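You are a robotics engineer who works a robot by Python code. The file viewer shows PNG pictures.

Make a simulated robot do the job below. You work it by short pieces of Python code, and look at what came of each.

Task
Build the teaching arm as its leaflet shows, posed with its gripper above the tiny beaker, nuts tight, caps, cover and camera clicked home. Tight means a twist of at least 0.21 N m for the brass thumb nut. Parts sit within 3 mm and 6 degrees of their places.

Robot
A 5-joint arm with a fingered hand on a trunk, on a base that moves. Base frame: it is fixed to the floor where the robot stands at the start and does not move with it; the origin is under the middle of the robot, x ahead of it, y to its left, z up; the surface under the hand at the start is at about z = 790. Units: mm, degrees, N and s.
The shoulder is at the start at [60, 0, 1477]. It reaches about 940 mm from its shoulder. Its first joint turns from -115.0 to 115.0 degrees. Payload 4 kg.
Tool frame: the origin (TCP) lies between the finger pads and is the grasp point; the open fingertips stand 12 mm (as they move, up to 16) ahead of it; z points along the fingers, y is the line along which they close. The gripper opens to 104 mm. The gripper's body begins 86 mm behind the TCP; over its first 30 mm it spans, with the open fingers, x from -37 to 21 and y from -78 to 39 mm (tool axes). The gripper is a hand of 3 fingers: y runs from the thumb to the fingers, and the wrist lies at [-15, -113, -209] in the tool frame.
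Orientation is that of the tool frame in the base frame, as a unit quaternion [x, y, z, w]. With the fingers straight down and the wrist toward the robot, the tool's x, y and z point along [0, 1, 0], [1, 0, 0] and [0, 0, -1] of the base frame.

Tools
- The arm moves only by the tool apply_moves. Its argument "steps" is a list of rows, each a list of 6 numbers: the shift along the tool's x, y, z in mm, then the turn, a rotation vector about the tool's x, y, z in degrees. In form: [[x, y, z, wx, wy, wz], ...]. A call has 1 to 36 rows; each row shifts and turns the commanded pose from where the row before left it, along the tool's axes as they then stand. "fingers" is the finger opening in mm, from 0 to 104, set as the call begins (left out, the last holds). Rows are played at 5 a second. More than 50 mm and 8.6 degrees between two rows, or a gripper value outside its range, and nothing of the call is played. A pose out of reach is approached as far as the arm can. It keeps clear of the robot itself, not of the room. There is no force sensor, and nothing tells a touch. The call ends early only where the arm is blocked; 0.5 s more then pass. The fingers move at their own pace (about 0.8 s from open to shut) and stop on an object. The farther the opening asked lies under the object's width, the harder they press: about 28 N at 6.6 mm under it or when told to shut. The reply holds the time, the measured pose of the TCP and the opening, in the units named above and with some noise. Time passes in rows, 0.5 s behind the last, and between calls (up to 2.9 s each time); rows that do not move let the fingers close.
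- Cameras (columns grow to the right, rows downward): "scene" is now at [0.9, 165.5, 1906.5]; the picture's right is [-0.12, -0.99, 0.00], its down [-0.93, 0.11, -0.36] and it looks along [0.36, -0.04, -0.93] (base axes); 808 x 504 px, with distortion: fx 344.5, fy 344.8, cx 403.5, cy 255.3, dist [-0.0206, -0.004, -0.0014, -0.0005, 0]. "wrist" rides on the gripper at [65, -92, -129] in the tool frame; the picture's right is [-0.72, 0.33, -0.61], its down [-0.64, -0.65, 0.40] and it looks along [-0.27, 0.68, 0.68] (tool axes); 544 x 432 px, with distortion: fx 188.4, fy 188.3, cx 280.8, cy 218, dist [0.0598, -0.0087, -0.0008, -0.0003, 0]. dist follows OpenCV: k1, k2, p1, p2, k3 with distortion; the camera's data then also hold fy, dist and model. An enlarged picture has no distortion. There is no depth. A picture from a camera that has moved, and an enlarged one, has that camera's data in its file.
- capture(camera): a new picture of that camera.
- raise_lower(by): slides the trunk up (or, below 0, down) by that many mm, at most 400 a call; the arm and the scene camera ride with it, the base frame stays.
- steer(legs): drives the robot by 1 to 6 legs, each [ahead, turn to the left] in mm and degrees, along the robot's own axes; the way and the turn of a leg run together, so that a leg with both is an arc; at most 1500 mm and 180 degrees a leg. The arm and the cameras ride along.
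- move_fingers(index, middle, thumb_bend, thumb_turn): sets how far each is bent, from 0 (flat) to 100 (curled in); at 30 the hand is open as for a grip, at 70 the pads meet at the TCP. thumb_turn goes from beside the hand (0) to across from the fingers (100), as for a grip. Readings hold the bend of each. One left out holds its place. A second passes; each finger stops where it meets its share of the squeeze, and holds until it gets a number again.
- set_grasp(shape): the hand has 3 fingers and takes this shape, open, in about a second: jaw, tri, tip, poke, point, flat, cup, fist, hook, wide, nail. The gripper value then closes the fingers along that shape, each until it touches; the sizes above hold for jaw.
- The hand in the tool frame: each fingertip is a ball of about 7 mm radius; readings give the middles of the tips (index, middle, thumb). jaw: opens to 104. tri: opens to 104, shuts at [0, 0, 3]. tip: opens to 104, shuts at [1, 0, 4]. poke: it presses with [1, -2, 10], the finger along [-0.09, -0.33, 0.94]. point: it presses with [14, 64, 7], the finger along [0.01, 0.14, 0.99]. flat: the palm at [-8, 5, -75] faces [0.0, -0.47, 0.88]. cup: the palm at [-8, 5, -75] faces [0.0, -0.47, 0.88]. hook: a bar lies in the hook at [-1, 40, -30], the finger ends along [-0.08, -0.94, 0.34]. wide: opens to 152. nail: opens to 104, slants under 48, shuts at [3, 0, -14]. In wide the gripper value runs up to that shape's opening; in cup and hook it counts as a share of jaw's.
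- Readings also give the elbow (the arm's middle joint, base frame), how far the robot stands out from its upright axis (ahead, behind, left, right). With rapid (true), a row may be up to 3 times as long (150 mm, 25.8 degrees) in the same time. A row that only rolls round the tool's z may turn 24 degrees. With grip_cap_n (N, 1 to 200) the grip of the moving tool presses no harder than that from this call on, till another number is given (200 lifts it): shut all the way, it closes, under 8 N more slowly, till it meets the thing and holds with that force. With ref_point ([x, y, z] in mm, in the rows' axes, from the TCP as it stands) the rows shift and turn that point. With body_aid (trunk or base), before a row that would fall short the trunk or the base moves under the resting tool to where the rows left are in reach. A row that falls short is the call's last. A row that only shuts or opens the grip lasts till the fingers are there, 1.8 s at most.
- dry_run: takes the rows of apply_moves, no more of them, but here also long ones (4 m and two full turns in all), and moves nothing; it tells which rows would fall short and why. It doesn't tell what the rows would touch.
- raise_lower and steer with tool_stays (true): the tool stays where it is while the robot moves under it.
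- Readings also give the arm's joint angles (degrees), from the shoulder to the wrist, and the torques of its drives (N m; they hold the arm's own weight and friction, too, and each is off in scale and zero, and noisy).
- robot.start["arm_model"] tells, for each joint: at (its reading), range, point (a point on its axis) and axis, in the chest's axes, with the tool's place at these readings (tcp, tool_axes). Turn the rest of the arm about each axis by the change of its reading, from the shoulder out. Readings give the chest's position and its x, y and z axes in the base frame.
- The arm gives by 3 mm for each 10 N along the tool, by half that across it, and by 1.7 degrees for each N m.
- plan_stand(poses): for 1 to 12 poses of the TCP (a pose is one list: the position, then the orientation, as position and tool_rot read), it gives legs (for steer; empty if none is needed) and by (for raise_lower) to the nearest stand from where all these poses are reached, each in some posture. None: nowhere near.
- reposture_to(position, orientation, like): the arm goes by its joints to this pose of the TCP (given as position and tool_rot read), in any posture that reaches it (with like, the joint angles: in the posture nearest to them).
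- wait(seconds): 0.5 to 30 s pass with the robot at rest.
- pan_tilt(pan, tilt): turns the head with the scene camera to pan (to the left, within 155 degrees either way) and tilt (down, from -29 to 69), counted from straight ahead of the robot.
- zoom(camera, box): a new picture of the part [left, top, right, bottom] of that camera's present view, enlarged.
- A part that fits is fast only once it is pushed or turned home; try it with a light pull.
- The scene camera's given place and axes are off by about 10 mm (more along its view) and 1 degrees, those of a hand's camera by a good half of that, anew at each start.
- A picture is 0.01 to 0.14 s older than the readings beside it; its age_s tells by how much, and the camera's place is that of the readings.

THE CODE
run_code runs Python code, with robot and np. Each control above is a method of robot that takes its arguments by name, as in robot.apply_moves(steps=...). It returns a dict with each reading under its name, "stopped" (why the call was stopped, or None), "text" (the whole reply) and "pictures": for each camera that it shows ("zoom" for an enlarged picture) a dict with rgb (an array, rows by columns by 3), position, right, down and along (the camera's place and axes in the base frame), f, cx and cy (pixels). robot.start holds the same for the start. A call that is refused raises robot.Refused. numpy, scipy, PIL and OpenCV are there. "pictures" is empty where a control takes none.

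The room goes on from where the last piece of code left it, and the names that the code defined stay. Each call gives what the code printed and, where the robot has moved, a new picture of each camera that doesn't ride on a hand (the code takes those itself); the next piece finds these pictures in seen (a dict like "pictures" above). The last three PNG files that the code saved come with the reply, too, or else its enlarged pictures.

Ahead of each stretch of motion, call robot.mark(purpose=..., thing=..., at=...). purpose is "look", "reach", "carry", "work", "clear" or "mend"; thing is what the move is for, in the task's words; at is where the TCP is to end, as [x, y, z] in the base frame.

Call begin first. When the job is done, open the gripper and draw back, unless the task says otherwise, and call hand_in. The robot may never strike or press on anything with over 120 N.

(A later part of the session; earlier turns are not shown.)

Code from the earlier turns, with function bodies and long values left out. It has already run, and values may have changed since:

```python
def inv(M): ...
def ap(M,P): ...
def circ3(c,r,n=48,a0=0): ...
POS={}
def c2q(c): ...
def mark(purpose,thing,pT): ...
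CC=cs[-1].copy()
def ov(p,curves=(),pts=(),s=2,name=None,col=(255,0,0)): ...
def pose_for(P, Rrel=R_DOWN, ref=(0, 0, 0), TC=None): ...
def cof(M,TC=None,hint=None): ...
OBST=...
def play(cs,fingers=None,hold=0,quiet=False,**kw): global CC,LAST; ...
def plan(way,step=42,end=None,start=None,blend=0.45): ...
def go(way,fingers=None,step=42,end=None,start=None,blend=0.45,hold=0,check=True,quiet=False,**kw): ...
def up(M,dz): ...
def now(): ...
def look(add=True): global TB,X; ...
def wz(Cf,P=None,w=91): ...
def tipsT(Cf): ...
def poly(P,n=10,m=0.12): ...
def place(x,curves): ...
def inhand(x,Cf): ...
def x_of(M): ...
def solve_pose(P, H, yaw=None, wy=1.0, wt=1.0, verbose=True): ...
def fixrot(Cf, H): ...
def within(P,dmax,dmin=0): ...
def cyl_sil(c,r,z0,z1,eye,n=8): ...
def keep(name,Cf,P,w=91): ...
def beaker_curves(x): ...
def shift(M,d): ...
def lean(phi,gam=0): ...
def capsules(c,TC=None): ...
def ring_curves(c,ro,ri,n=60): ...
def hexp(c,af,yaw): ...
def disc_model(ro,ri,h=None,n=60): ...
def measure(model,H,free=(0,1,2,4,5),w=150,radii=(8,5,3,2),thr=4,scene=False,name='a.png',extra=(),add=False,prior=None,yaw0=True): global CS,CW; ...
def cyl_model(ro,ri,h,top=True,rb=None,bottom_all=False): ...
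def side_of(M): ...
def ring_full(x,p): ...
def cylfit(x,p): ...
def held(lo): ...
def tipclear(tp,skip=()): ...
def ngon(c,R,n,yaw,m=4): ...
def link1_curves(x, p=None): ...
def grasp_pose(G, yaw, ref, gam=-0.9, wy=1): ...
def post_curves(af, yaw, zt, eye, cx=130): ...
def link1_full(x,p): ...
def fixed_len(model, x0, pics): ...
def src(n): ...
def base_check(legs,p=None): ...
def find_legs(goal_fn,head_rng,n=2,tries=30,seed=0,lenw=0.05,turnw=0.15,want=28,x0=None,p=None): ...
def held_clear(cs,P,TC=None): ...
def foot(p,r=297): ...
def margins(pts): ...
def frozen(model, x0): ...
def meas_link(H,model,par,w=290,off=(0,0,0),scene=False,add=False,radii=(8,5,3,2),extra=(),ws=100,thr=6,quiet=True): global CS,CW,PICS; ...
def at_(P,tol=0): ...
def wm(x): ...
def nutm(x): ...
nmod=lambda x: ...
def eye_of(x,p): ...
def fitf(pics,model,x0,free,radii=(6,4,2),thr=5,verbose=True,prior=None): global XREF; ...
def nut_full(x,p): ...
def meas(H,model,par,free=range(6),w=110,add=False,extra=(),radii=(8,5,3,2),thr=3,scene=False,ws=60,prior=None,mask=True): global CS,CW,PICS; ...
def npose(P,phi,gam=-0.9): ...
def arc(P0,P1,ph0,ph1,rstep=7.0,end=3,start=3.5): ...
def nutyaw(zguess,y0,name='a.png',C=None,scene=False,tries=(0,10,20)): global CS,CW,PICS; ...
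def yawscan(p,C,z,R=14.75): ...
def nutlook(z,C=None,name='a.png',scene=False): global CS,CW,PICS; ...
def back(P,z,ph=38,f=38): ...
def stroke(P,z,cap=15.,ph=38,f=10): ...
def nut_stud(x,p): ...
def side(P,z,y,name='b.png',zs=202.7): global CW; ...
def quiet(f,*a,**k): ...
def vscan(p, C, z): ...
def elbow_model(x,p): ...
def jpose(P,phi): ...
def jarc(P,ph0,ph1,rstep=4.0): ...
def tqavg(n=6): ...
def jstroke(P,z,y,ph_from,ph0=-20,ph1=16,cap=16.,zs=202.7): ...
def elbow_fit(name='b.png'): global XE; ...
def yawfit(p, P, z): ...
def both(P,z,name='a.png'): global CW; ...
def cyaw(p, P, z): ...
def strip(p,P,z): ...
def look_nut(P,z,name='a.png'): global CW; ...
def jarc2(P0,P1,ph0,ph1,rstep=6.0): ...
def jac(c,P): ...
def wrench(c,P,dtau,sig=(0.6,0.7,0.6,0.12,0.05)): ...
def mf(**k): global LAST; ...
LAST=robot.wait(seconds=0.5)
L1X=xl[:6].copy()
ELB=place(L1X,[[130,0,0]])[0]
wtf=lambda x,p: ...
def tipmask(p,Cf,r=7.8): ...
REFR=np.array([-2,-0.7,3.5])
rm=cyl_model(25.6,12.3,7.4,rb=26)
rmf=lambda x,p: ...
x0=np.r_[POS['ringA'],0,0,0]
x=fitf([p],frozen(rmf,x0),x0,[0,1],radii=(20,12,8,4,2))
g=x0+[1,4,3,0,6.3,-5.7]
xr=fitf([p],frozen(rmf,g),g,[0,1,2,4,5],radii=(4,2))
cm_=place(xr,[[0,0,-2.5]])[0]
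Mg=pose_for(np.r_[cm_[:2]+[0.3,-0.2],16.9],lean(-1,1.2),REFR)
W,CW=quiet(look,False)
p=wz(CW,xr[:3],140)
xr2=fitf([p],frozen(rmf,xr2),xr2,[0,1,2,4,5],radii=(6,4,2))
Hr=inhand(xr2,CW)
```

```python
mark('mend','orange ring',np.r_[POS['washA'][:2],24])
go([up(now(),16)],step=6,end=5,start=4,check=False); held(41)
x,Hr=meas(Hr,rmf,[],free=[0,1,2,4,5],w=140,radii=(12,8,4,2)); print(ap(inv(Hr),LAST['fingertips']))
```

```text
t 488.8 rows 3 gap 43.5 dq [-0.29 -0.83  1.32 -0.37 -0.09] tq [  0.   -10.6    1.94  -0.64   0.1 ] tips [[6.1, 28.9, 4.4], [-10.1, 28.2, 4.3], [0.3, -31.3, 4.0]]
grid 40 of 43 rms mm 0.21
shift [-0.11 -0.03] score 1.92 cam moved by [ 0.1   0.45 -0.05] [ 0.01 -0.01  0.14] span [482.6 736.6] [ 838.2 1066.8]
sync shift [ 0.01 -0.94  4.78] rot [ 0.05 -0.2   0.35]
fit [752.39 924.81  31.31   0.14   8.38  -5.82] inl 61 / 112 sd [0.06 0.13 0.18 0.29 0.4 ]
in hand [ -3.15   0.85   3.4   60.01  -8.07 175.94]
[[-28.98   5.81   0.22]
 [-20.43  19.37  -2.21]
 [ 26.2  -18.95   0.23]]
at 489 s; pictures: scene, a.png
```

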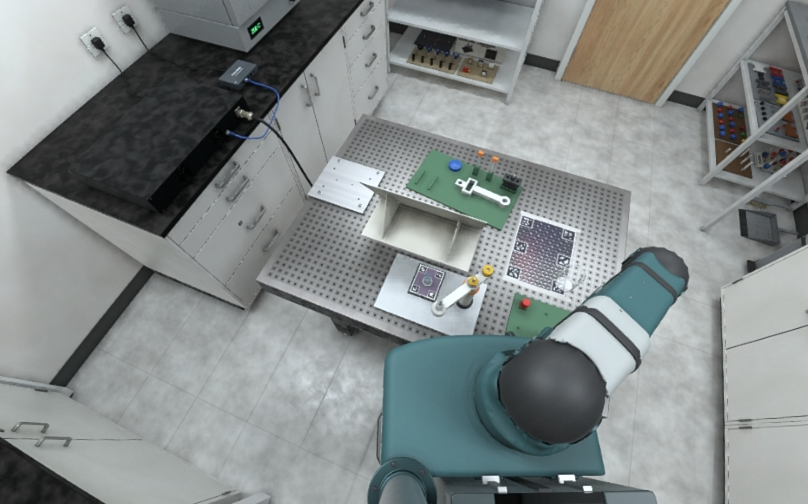

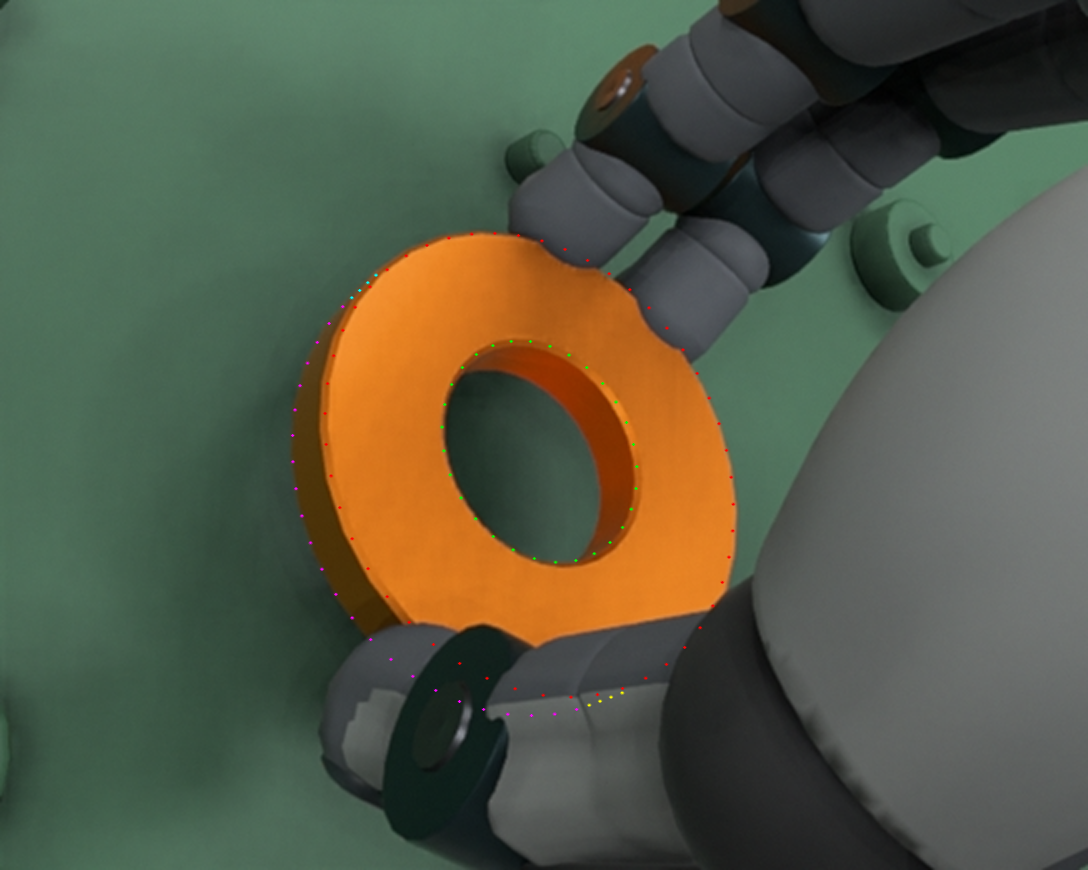

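```python
refc=ap(Hr,[0,0,-4]); refc[2]=3.5
Mw=pose_for(np.r_[POS['washA'][:2],23.0],lean(0,-0.9),refc)
mark('mend','orange ring',Mw[:3,3])
go([up(now(),7),up(Mw,18),up(Mw,8),Mw],step=17,start=6,end=3,blend=0.4,check=False); held(41)
W,CW=quiet(look,False); print(tipsT(CW)); x0=np.r_[POS['washA'][:2],27.6,0,0,0]
p=wz(CW,x0[:3],140); p['mask']=tipmask(p,CW); x=fitf([p],frozen(rmf,x0),x0,[0,1,2,4,5],radii=(12,8,4,2)); ov(p,rm(x,p),name='a.png'); Hr=inhand(x,CW); print(x_of(Hr)); print(ap(inv(Hr),LAST['fingertips']))
```

```text
t 492.1 rows 14 gap 43.7 dq [-0.28 -1.15  1.89 -0.94 -0.4 ] tq [ -1.06 -11.92  -0.18  -0.59   0.13] tips [[6.1, 28.9, 4.4], [-10.1, 28.2, 4.3], [0.3, -31.3, 4.0]]
[[ 677.76 1101.33   24.52]
 [ 689.82 1112.17   24.71]
 [ 724.03 1062.39   23.83]]
fit [ 704.49 1088.24   25.55    0.      2.55   -2.32] inl 55 / 112 sd [0.06 0.23 0.27 0.25 0.41]
[ -3.83   0.86   2.91  44.39  -1.53 177.18]
[[-26.77  13.04  -0.52]
 [-14.73  23.87  -1.31]
 [ 19.5  -25.9   -1.35]]
at 492 s; pictures: scene, a.png
```

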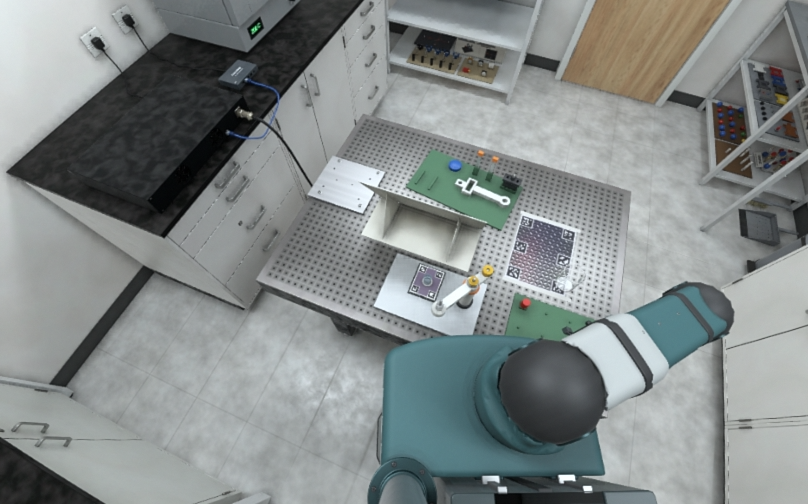

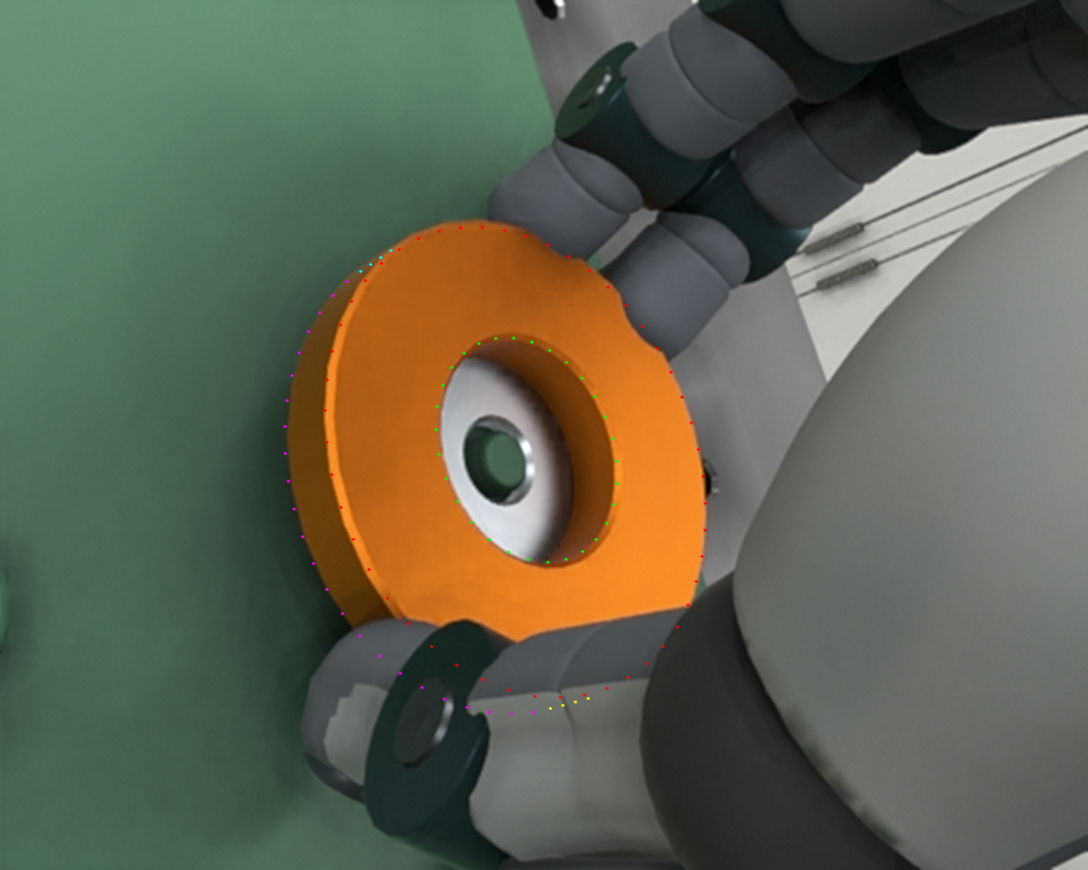

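```python
go([up(now(),-3.5)],step=3,end=2,check=False)
play([CC],fingers=34,hold=2,grip_cap_n=8.)
W,CW=quiet(look,False); print(tipsT(CW))
ELBS=[circ3(ELB+[0,0,58],3.1,16)]
mark('carry','orange ring',ELB+[0,0,10])
go([up(now(),24)],step=10,end=8,start=5,check=False); held(41)
x,Hr=meas(up(Hr,-2.5),rmf,[],free=[0,1,2,4,5],w=140,radii=(12,8,4,2)); print(ap(inv(Hr),LAST['fingertips']))
Mt=solve_pose(ELB+[0,0,58+8+8],Hr); print(cof(Mt),c2q(cof(Mt)), np.hypot(*cof(Mt)[1:3]))
```

```text
t 492.9 rows 2 gap 43.7 dq [-0.28 -1.28  2.   -0.92 -0.4 ] tq [  0.52 -11.08  -0.58  -0.3   -0.01] tips [[5.7, 28.4, 4.1], [-10.2, 27.7, 2.8], [0.3, -31.3, 4.0]]
t 493.5 rows 2 gap 42.0 dq [-0.28 -1.28  2.   -1.02 -0.4 ] tq [  0.45 -11.28  -0.43  -0.45   0.  ] tips [[5.7, 28.4, 4.1], [-11.1, 27.4, 3.9], [-0.1, -30.8, 3.2]]
[[ 678.19 1101.79   21.32]
 [ 690.87 1112.84   21.6 ]
 [ 723.82 1063.62   21.11]]
t 494.6 rows 3 gap 41.9 dq [-0.18 -1.03  1.73 -0.9  -0.4 ] tq [ -0.84 -12.56  -0.39  -0.86   0.13] tips [[7.7, 27.9, 3.8], [-11.1, 27.4, 3.9], [-0.1, -30.8, 3.2]]
grid 64 of 68 rms mm 0.18
shift [ 1.97 -0.29] score 1.87 cam moved by [ 0.74  0.35 -0.32] [-0.04 -0.07  0.01] span [ 304.8 1041.4] [ 838.2 1143. ]
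sync shift [ 0.28 -0.84  5.31] rot [ 0.37 -0.1   0.6 ]
fit [ 704.69 1091.26   45.9     0.07    0.95    0.3 ] inl 48 / 112 sd [0.05 0.17 0.19 0.2  0.28]
in hand [ -5.32   2.53   1.68  44.41   0.06 179.76]
[[-27.06   9.02  -1.99]
 [-13.28  21.82  -2.14]
 [ 19.59 -27.46  -1.63]]
part [796.5  601.5  246.49  77.85  -0.     0.  ] hand tilt [ 0.12 -0.21]
[  11.16  169.99 -236.53  142.79    0.21] [-11.16  69.93 143.03 -70.17   0.21] 291.2755105558783
at 495 s; pictures: scene, a.png
```

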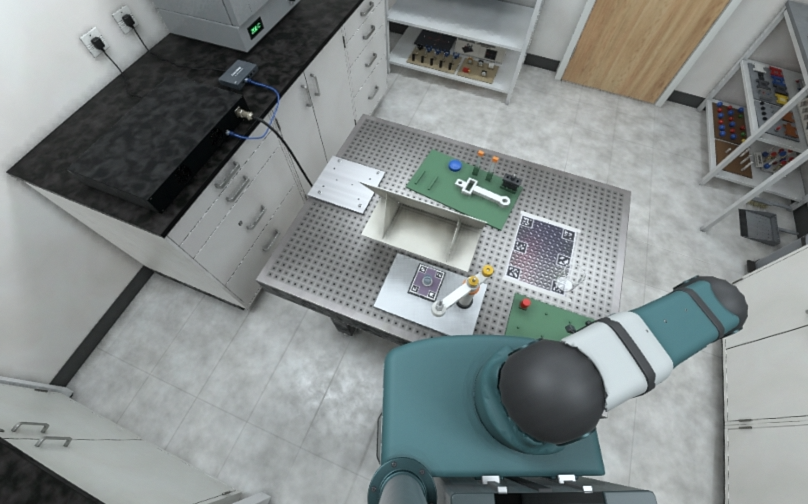

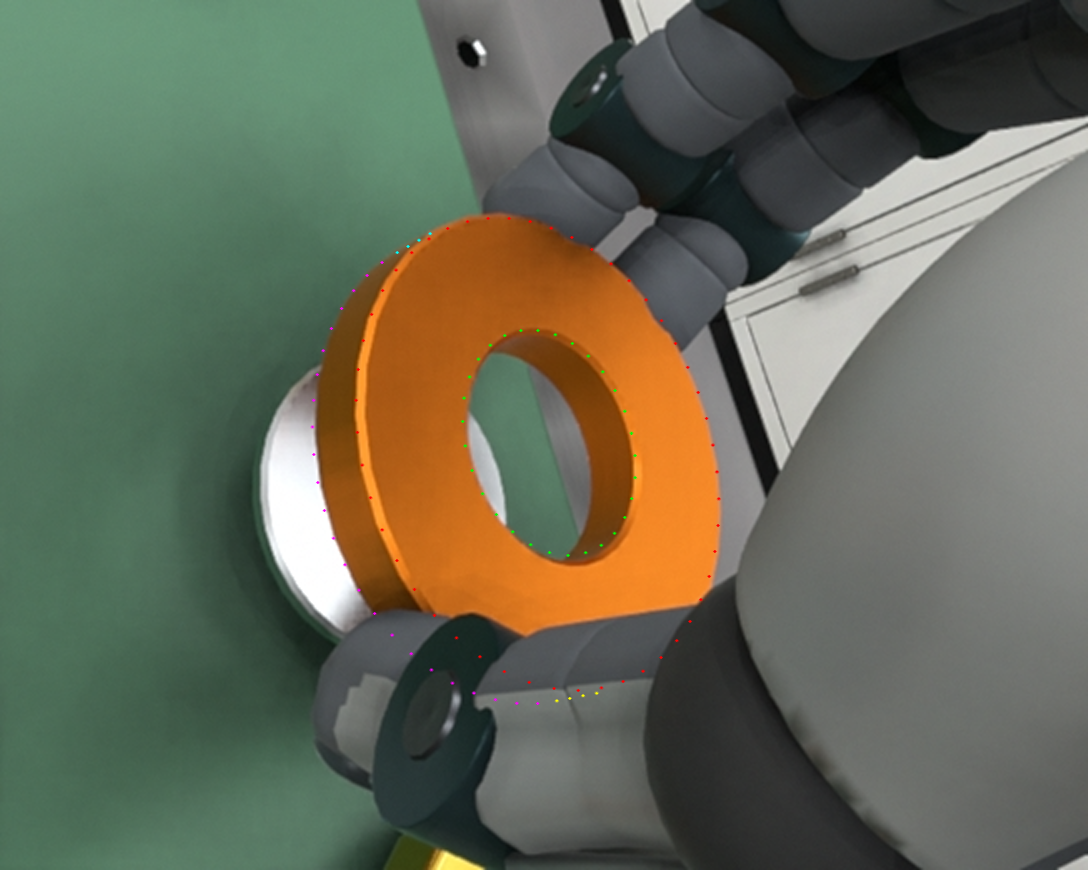

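```python
Hr[:3,3]=[-3.3,-0.1,-2.0]
Mt=solve_pose(ELB+[0,0,58+8+6],Hr)
ca=cof(up(now(),130)); cb=cof(up(Mt,14)); cm=(ca+cb)/2; cm[2]=cb[2]+5; cm[1]=250; cb2=cb.copy(); cb2[0]-=9; cb2[1]+=8
cs=plan([ca,cm,cb2,cb,Mt],step=34,start=12,end=7); print(np.array([c2q(c) for c in cs]).max(0), held_clear(cs,np.array([[6,28,10],[-11,28,10],[0,-31,12],[24,0,6]])))
go([ca,cm,cb2,cb,Mt],step=34,start=12,end=7,hold=1); held(38)
rm=cyl_model(25.3,12.15,7.4,rb=25.8)
HEXE=place(L1X,poly(hexp([130,0,24],20,30),5))
x,Hr1=meas(Hr,rmf,[],free=[0,1,2,4,5],w=150,radii=(12,8,4,2),extra=ELBS,scene=True); print(ap(inv(Hr1),LAST['fingertips']))
```

```text
part [796.5  601.5  244.49  77.44   0.     0.  ] hand tilt [ 0.12 -0.21]
[ 67.38  97.63 143.67 -41.8    0.21] {'leaflet': 155, 'post': 48, 'bigbeaker': 147, 'pins': 543, 'beaker': 201, 'link1': 23}
clear {'post': (100, 'palm'), 'link1': (55, 'palm')}
t 499.5 rows 23 gap 41.5 dq [-0.35 -0.89  0.28  0.73  0.19] tq [ -0.41 -10.2    2.82  -0.7    0.15] tips [[6.3, 28.7, 4.0], [-11.1, 27.4, 3.9], [-0.1, -30.8, 3.2]]
grid 266 of 307 rms mm 0.22
shift [0.92 0.63] score 1.83 cam moved by [ 0.69  1.31 -1.08] [-0.06  0.12  0.14] span [431.8   0. ] [838.2 812.8]
sync shift [-0.43 -1.08  2.06] rot [ 0.06 -0.1   0.36]
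grid 801 of 1361 rms mm 0.18
shift [-0.18  0.31] score 1.28 {'near': (41, 0), 'far': (14, 0), 'right': (24, 0), 'left': (27, 0)}
fit [796.24 601.26 241.16  77.8   -2.29  -0.12] inl 76 / 224 sd [0.07 0.03 0.12 0.15 0.37]
in hand [ -3.54  -0.42  -1.91  44.41   2.27 179.73]
[[-27.43  14.13  -5.23]
 [-14.09  25.37  -4.74]
 [ 18.78 -23.89  -6.15]]
at 499 s; pictures: scene, a.png, b.png
```

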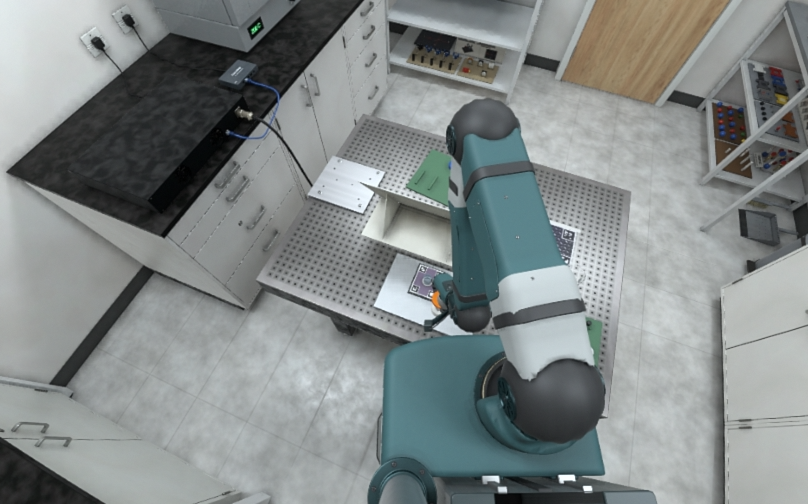

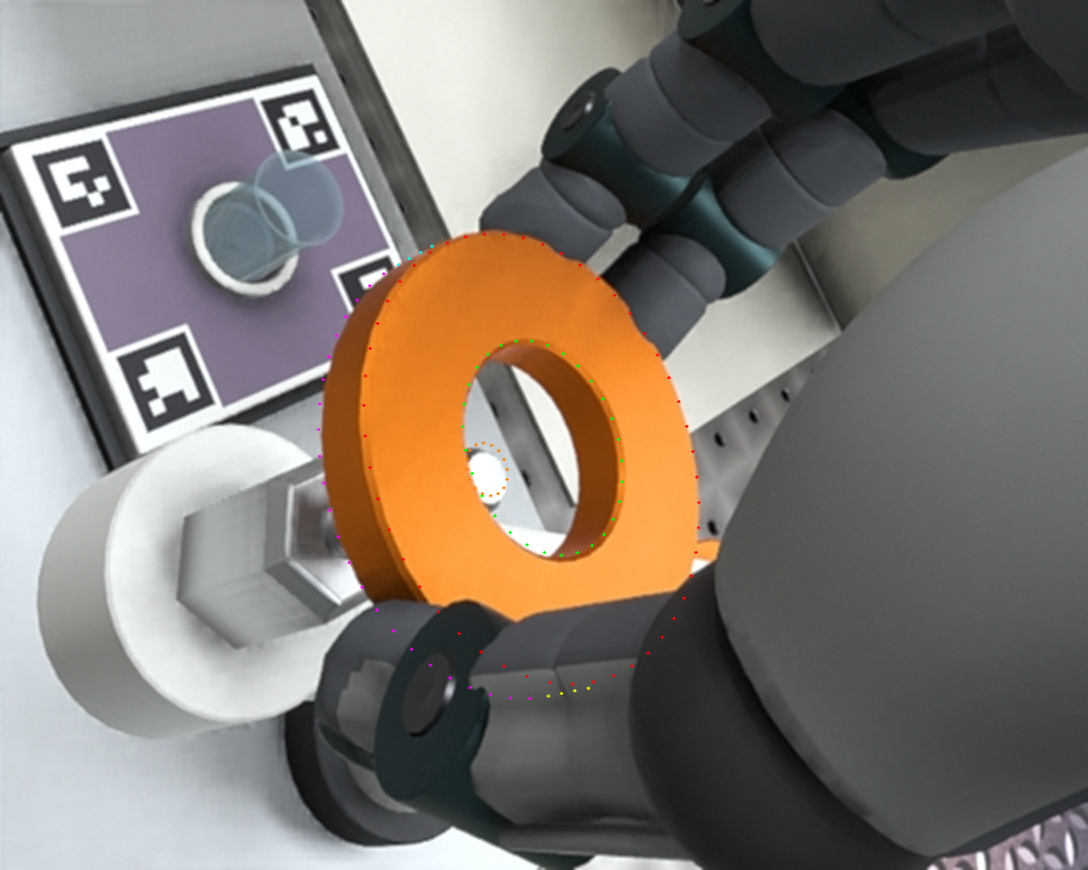

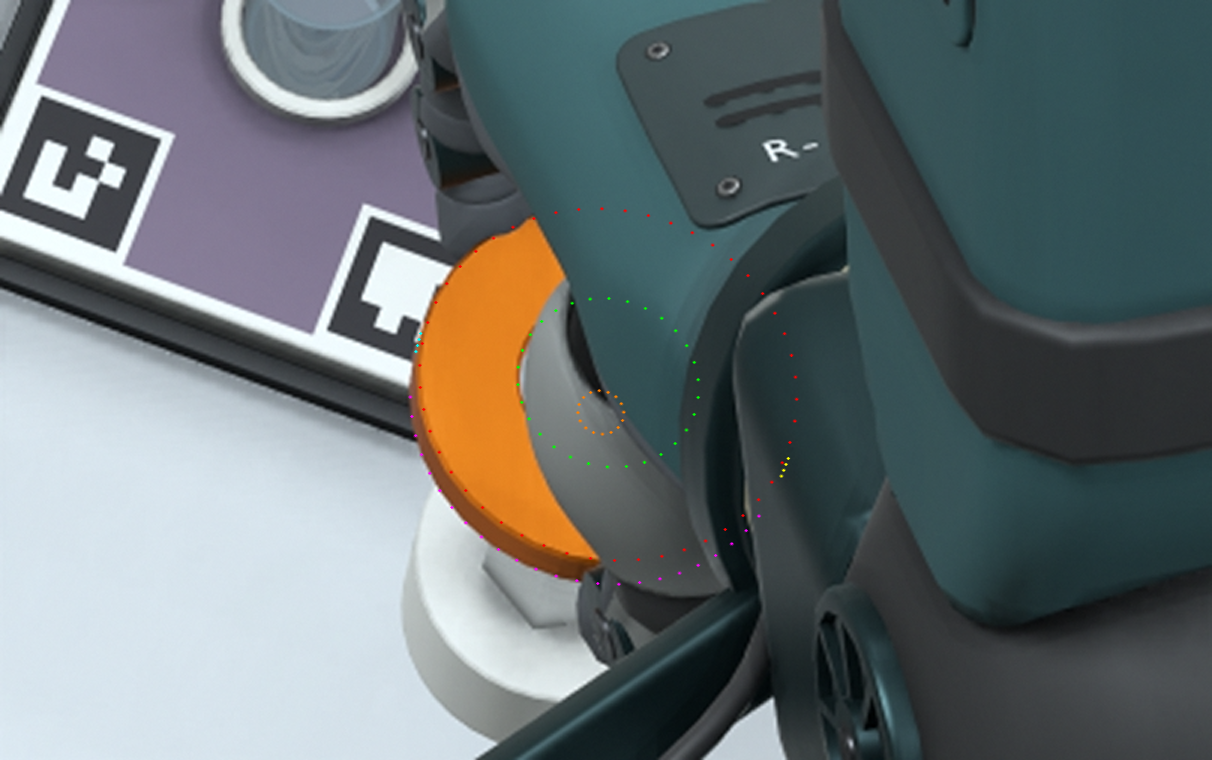

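```python
Hr=Hr1.copy(); Hr[:3,:3]=inhand(np.r_[x[:4],x[4]*0.5,x[5]*0.5],CW)[:3,:3]
Hc=fixrot(CW,Hr)
go([solve_pose(ELB+[0,0,36.5],Hc)],step=14,end=5,hold=1,check=False); held(38)
x,Hr1=meas(Hr,rmf,[],free=[0,1,2,4,5],w=150,radii=(8,4,2),extra=ELBS+HEXE,scene=True)
```

```text
part [796.5  601.5  208.99  78.91  -0.     0.  ] hand tilt [-0.63 -1.08]
t 500.9 rows 5 gap 41.7 dq [-0.51 -1.12  0.62  0.58  0.52] tq [ -0.31 -10.29   3.15  -0.76   0.1 ] tips [[6.3, 28.7, 4.0], [-10.6, 26.8, 3.3], [-0.1, -30.8, 3.2]]
grid 247 of 307 rms mm 0.20
shift [2.73 0.19] score 1.78 cam moved by [ 2.57  0.54 -0.53] [-0.04  0.08  0.07] span [508.  -0.] [838.2 812.8]
sync shift [ 0.25 -1.89  3.88] rot [-0.13 -0.16  0.24]
grid 838 of 1428 rms mm 0.19
shift [-0.07  0.33] score 1.23 {'near': (45, 0), 'far': (13, 0), 'right': (24, 0), 'left': (27, 0)}
fit [797.49 600.91 211.38  78.79   0.43   1.47] inl 89 / 224 sd [0.06 0.03 0.09 0.16 0.3 ]
in hand [  -3.38   -0.91   -2.51   44.41    0.6  -178.92]
at 501 s; pictures: scene, a.png, b.png
```

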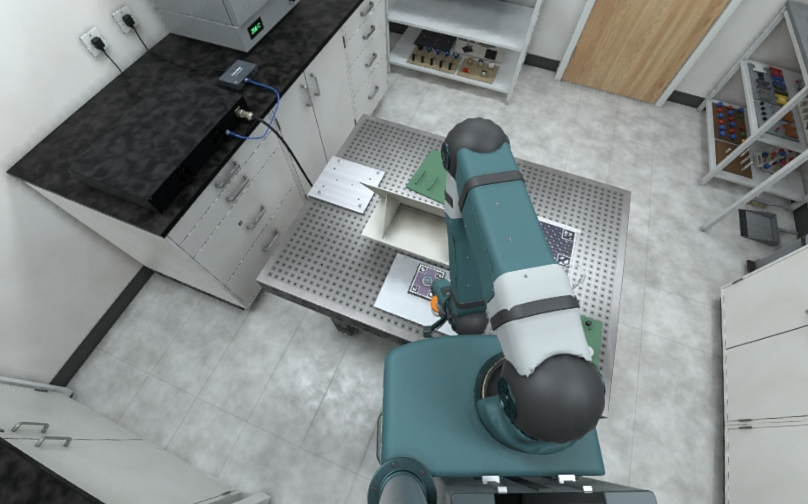

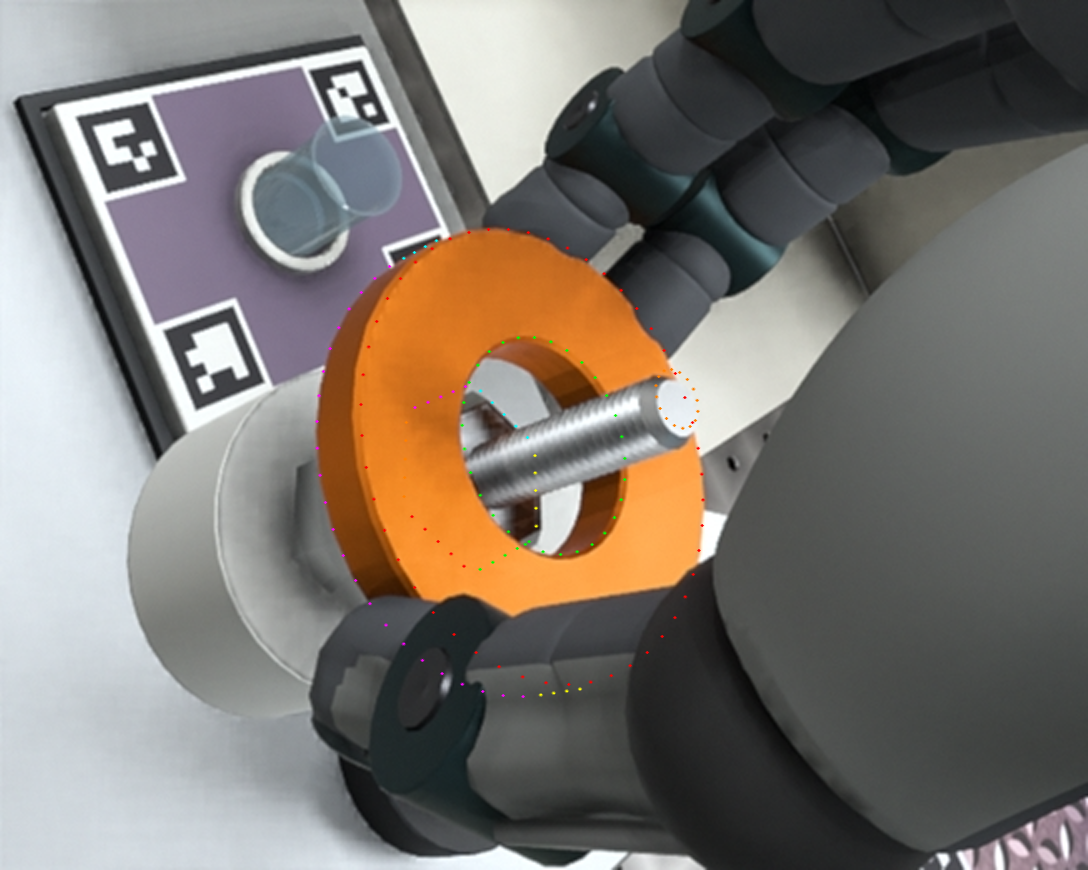

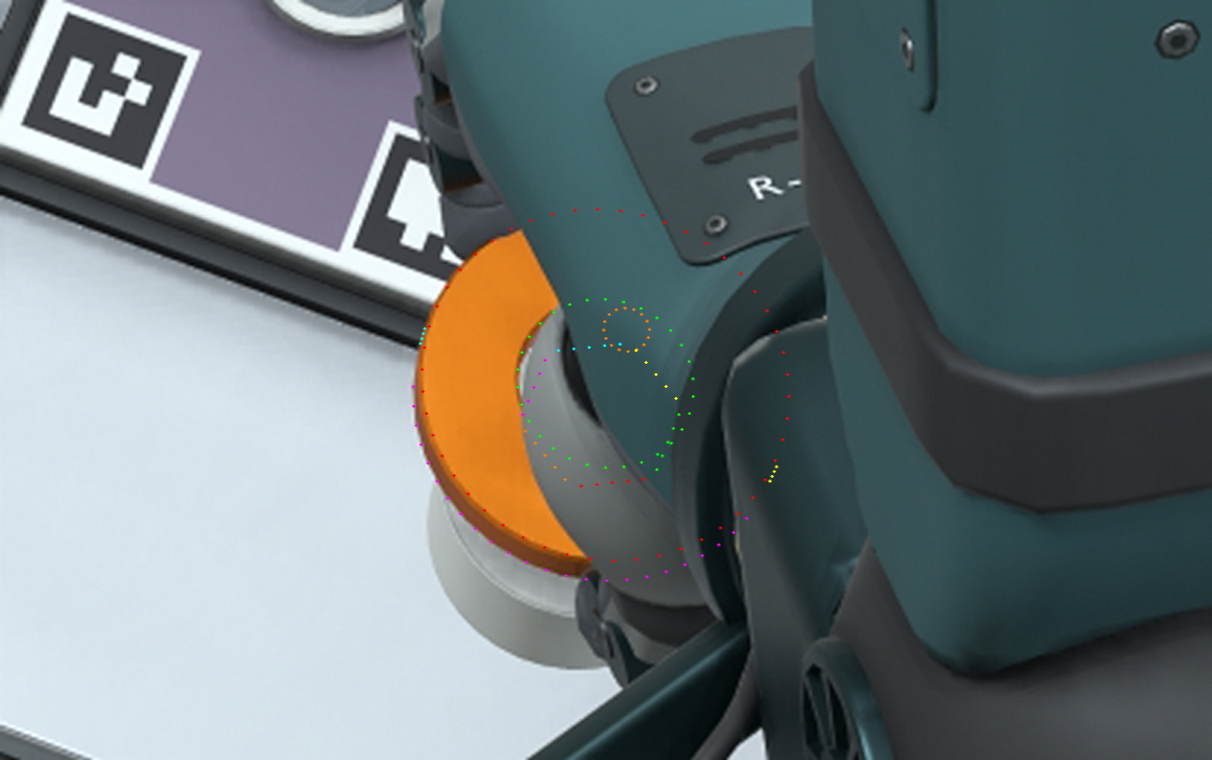

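```python
Mn=now(); P=ap(Mn,Hr1[:3,3]); Rr=lean(0,-0.9)
Hc=fixrot(CW,Hr1); Hc[:3,:3]=fixrot(CW,Hr)[:3,:3]
M1=solve_pose(np.r_[796.8,601.4,207],Hc); M2=solve_pose(np.r_[796.8,601.4,180.8],Hc)
go([M1,M2],step=6,end=3,hold=0,check=False); held(38)
x,Hr1=meas(Hr1,rmf,[],free=[0,1,2,4,5],w=150,radii=(8,4,2),extra=ELBS+HEXE,scene=True)
```

```text
part [796.8  601.4  207.    78.93   0.    -0.  ] hand tilt [-0.83 -1.02]
part [796.8  601.4  180.8   78.93   0.    -0.  ] hand tilt [-0.83 -1.02]
t 502.3 rows 6 gap 41.6 dq [-0.43 -0.97  0.7   0.49 -0.05] tq [ -0.54 -10.26   3.13  -0.6    0.09] tips [[6.1, 27.6, 4.4], [-10.6, 26.8, 3.3], [-0.1, -30.8, 3.2]]
grid 225 of 274 rms mm 0.19
shift [ 0.7  -1.33] score 1.78 cam moved by [ 1.35 -0.46 -0.5 ] [-0.08  0.12  0.03] span [584.2   0. ] [838.2 812.8]
sync shift [ 0.08 -1.12  3.39] rot [ 0.18 -0.04  0.57]
grid 874 of 1484 rms mm 0.18
shift [-0.14  0.29] score 1.24 {'near': (51, 0), 'far': (12, 0), 'right': (24, 0), 'left': (27, 0)}
fit [796.44 602.29 180.25  79.26  -0.32   0.99] inl 88 / 224 sd [0.06 0.03 0.09 0.15 0.3 ]
in hand [  -3.64   -0.97   -2.32   44.41    1.62 -178.95]
at 502 s; pictures: scene, a.png, b.png
```

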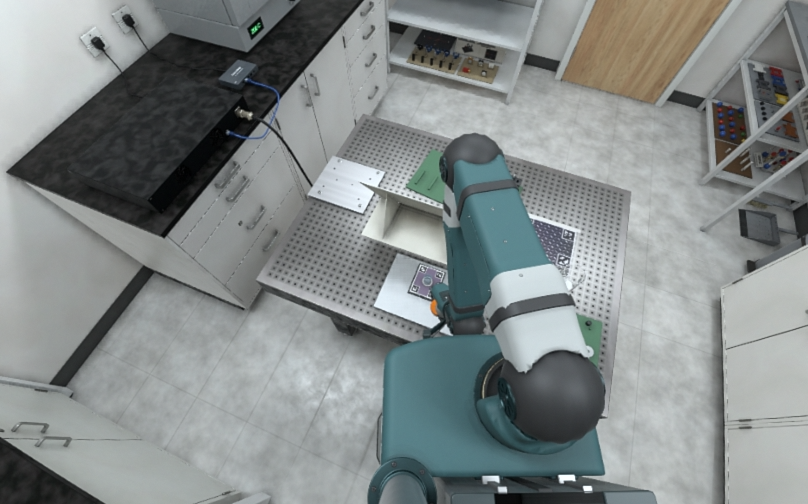

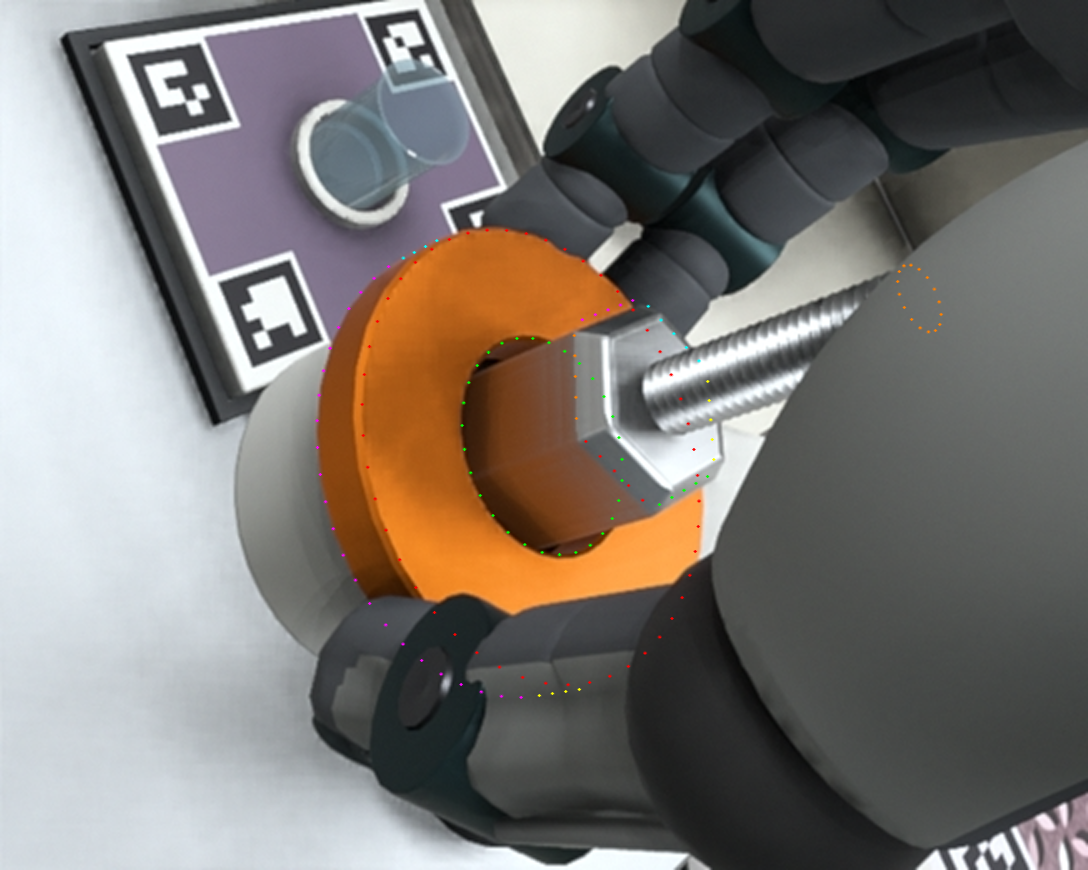

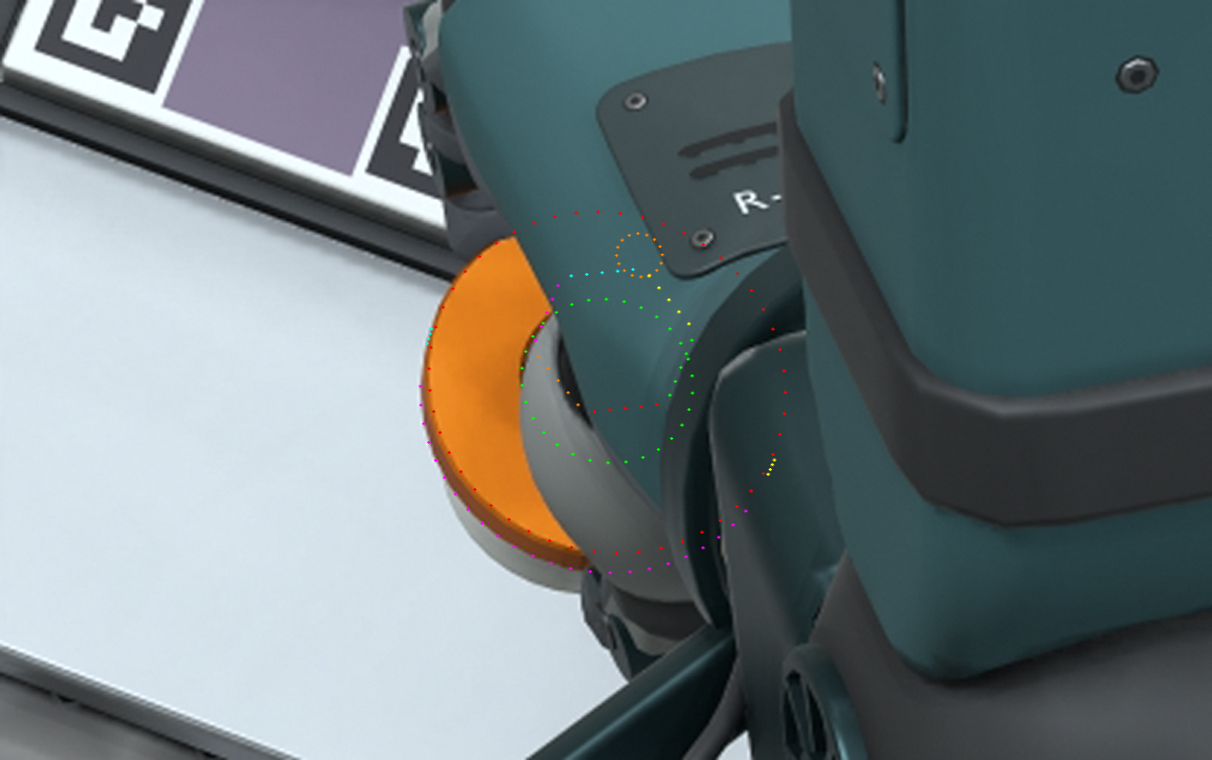

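```python
import inspect
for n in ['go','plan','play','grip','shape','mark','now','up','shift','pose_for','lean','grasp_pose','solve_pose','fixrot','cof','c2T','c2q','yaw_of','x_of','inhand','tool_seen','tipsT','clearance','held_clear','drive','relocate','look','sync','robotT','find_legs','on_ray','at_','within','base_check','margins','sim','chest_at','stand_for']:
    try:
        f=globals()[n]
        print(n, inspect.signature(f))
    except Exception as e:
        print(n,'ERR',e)
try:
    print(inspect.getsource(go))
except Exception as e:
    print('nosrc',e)
print(now())
print(OBST)
```

```text
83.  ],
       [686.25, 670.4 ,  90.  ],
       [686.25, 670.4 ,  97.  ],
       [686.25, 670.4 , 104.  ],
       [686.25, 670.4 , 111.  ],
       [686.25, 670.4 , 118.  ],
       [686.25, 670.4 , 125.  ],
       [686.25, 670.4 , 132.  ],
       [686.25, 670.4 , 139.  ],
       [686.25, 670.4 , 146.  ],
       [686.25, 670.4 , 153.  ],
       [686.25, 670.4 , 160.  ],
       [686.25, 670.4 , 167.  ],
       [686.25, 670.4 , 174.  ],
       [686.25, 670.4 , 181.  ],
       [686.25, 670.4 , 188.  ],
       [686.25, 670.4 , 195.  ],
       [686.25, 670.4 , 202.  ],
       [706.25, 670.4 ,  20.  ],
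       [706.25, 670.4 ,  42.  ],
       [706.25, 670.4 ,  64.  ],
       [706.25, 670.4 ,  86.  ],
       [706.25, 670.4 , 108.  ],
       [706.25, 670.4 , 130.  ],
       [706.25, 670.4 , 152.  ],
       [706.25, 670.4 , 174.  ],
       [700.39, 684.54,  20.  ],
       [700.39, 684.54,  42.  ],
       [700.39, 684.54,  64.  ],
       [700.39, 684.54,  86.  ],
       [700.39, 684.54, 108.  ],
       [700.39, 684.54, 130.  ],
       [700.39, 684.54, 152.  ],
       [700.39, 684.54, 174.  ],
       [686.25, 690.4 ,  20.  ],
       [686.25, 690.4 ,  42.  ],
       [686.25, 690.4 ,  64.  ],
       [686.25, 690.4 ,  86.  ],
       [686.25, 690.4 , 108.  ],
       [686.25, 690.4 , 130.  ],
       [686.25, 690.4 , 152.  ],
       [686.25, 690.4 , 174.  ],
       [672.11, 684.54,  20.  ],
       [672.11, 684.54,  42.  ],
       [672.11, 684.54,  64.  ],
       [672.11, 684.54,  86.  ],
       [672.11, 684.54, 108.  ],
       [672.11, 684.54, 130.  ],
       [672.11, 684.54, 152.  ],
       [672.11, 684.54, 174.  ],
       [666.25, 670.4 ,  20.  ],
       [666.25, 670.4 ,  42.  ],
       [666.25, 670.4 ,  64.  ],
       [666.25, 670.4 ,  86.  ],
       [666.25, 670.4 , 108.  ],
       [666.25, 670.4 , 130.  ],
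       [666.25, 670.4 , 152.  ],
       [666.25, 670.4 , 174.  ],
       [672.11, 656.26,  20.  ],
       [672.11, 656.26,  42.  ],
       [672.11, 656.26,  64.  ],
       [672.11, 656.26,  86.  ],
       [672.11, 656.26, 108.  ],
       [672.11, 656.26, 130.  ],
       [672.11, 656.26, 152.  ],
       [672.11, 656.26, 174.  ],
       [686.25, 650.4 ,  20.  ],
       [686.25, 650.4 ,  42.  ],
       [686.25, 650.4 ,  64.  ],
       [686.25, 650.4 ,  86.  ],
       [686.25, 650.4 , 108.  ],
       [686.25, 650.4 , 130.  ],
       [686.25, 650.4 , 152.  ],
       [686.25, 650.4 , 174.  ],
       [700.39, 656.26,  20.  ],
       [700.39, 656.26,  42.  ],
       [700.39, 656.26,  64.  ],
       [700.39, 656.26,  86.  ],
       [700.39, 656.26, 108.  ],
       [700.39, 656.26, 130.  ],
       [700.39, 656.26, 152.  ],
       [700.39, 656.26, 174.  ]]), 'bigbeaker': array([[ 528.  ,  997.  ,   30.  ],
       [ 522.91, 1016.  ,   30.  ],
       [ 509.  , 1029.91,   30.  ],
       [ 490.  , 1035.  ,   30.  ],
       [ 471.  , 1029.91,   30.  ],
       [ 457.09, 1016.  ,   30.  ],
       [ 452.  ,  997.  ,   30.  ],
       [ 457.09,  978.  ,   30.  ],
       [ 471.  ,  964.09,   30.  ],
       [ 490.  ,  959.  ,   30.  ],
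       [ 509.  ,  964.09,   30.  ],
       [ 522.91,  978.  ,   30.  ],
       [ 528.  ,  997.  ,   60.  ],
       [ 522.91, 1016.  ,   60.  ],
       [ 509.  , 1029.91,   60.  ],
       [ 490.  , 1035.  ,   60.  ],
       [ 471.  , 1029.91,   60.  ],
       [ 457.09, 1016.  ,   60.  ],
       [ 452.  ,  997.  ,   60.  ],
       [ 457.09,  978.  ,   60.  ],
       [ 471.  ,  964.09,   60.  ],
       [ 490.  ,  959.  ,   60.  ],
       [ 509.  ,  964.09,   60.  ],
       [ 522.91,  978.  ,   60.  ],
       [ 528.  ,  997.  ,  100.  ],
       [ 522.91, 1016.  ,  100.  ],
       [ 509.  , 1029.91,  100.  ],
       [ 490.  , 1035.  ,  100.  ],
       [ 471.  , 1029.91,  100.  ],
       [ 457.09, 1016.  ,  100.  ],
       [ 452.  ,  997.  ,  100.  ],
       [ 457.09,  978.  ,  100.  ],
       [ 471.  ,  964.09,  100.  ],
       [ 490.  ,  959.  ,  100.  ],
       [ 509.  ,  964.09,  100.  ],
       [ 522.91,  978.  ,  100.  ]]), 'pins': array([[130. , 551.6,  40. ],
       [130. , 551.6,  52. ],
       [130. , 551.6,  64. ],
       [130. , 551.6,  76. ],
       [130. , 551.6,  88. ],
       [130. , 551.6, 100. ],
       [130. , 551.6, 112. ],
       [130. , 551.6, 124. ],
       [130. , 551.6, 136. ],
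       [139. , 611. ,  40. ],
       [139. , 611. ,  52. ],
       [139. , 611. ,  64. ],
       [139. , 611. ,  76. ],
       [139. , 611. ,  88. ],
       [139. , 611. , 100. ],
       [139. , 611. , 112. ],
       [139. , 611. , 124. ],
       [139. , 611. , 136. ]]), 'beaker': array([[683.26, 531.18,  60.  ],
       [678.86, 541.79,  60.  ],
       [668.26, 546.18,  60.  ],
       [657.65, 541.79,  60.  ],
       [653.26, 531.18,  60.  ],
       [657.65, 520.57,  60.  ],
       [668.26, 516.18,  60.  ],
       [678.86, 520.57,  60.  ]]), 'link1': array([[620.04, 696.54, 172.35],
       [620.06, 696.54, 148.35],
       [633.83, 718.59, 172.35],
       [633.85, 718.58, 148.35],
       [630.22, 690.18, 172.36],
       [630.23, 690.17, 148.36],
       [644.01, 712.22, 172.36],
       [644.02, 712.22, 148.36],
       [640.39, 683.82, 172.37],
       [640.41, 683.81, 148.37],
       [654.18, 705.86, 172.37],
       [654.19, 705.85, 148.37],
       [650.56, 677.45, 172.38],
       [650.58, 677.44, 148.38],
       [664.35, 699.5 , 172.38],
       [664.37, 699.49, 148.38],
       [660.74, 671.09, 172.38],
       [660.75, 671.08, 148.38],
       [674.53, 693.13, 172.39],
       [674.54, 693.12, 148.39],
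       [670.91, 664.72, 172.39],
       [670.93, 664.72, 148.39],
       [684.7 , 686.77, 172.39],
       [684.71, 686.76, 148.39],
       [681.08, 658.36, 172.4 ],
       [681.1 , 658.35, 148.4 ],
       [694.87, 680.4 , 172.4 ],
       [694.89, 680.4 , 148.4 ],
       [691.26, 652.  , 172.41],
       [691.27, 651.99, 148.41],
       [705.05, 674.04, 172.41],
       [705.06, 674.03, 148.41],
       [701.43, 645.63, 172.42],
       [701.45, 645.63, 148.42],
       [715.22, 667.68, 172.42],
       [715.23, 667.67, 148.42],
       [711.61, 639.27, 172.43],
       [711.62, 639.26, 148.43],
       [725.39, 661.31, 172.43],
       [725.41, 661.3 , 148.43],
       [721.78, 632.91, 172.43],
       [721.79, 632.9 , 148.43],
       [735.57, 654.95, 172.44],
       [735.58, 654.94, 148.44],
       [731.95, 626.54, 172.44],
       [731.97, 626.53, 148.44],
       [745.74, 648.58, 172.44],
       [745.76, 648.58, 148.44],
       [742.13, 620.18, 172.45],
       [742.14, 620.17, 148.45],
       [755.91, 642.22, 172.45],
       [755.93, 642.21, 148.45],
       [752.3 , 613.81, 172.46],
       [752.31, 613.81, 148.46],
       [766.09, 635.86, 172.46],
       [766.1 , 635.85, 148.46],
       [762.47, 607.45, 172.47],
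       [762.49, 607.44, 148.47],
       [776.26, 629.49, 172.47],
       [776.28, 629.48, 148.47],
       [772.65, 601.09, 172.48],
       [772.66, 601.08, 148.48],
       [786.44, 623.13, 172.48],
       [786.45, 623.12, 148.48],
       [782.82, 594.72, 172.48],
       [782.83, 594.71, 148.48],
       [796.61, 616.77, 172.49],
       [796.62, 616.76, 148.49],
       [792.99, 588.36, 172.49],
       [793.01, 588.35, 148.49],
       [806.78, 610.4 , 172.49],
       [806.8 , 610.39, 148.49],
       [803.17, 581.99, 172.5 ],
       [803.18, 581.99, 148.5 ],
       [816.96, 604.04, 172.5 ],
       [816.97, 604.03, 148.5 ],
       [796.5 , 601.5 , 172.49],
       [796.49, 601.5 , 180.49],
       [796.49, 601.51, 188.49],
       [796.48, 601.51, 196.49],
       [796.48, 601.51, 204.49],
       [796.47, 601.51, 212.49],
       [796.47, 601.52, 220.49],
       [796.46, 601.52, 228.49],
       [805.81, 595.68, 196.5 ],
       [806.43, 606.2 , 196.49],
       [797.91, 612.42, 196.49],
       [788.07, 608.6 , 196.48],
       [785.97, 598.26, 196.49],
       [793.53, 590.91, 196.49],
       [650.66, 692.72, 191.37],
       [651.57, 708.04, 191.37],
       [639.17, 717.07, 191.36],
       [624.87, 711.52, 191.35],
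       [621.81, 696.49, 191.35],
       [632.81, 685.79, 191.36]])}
at 502 s; pictures: none, as the robot has not moved
```

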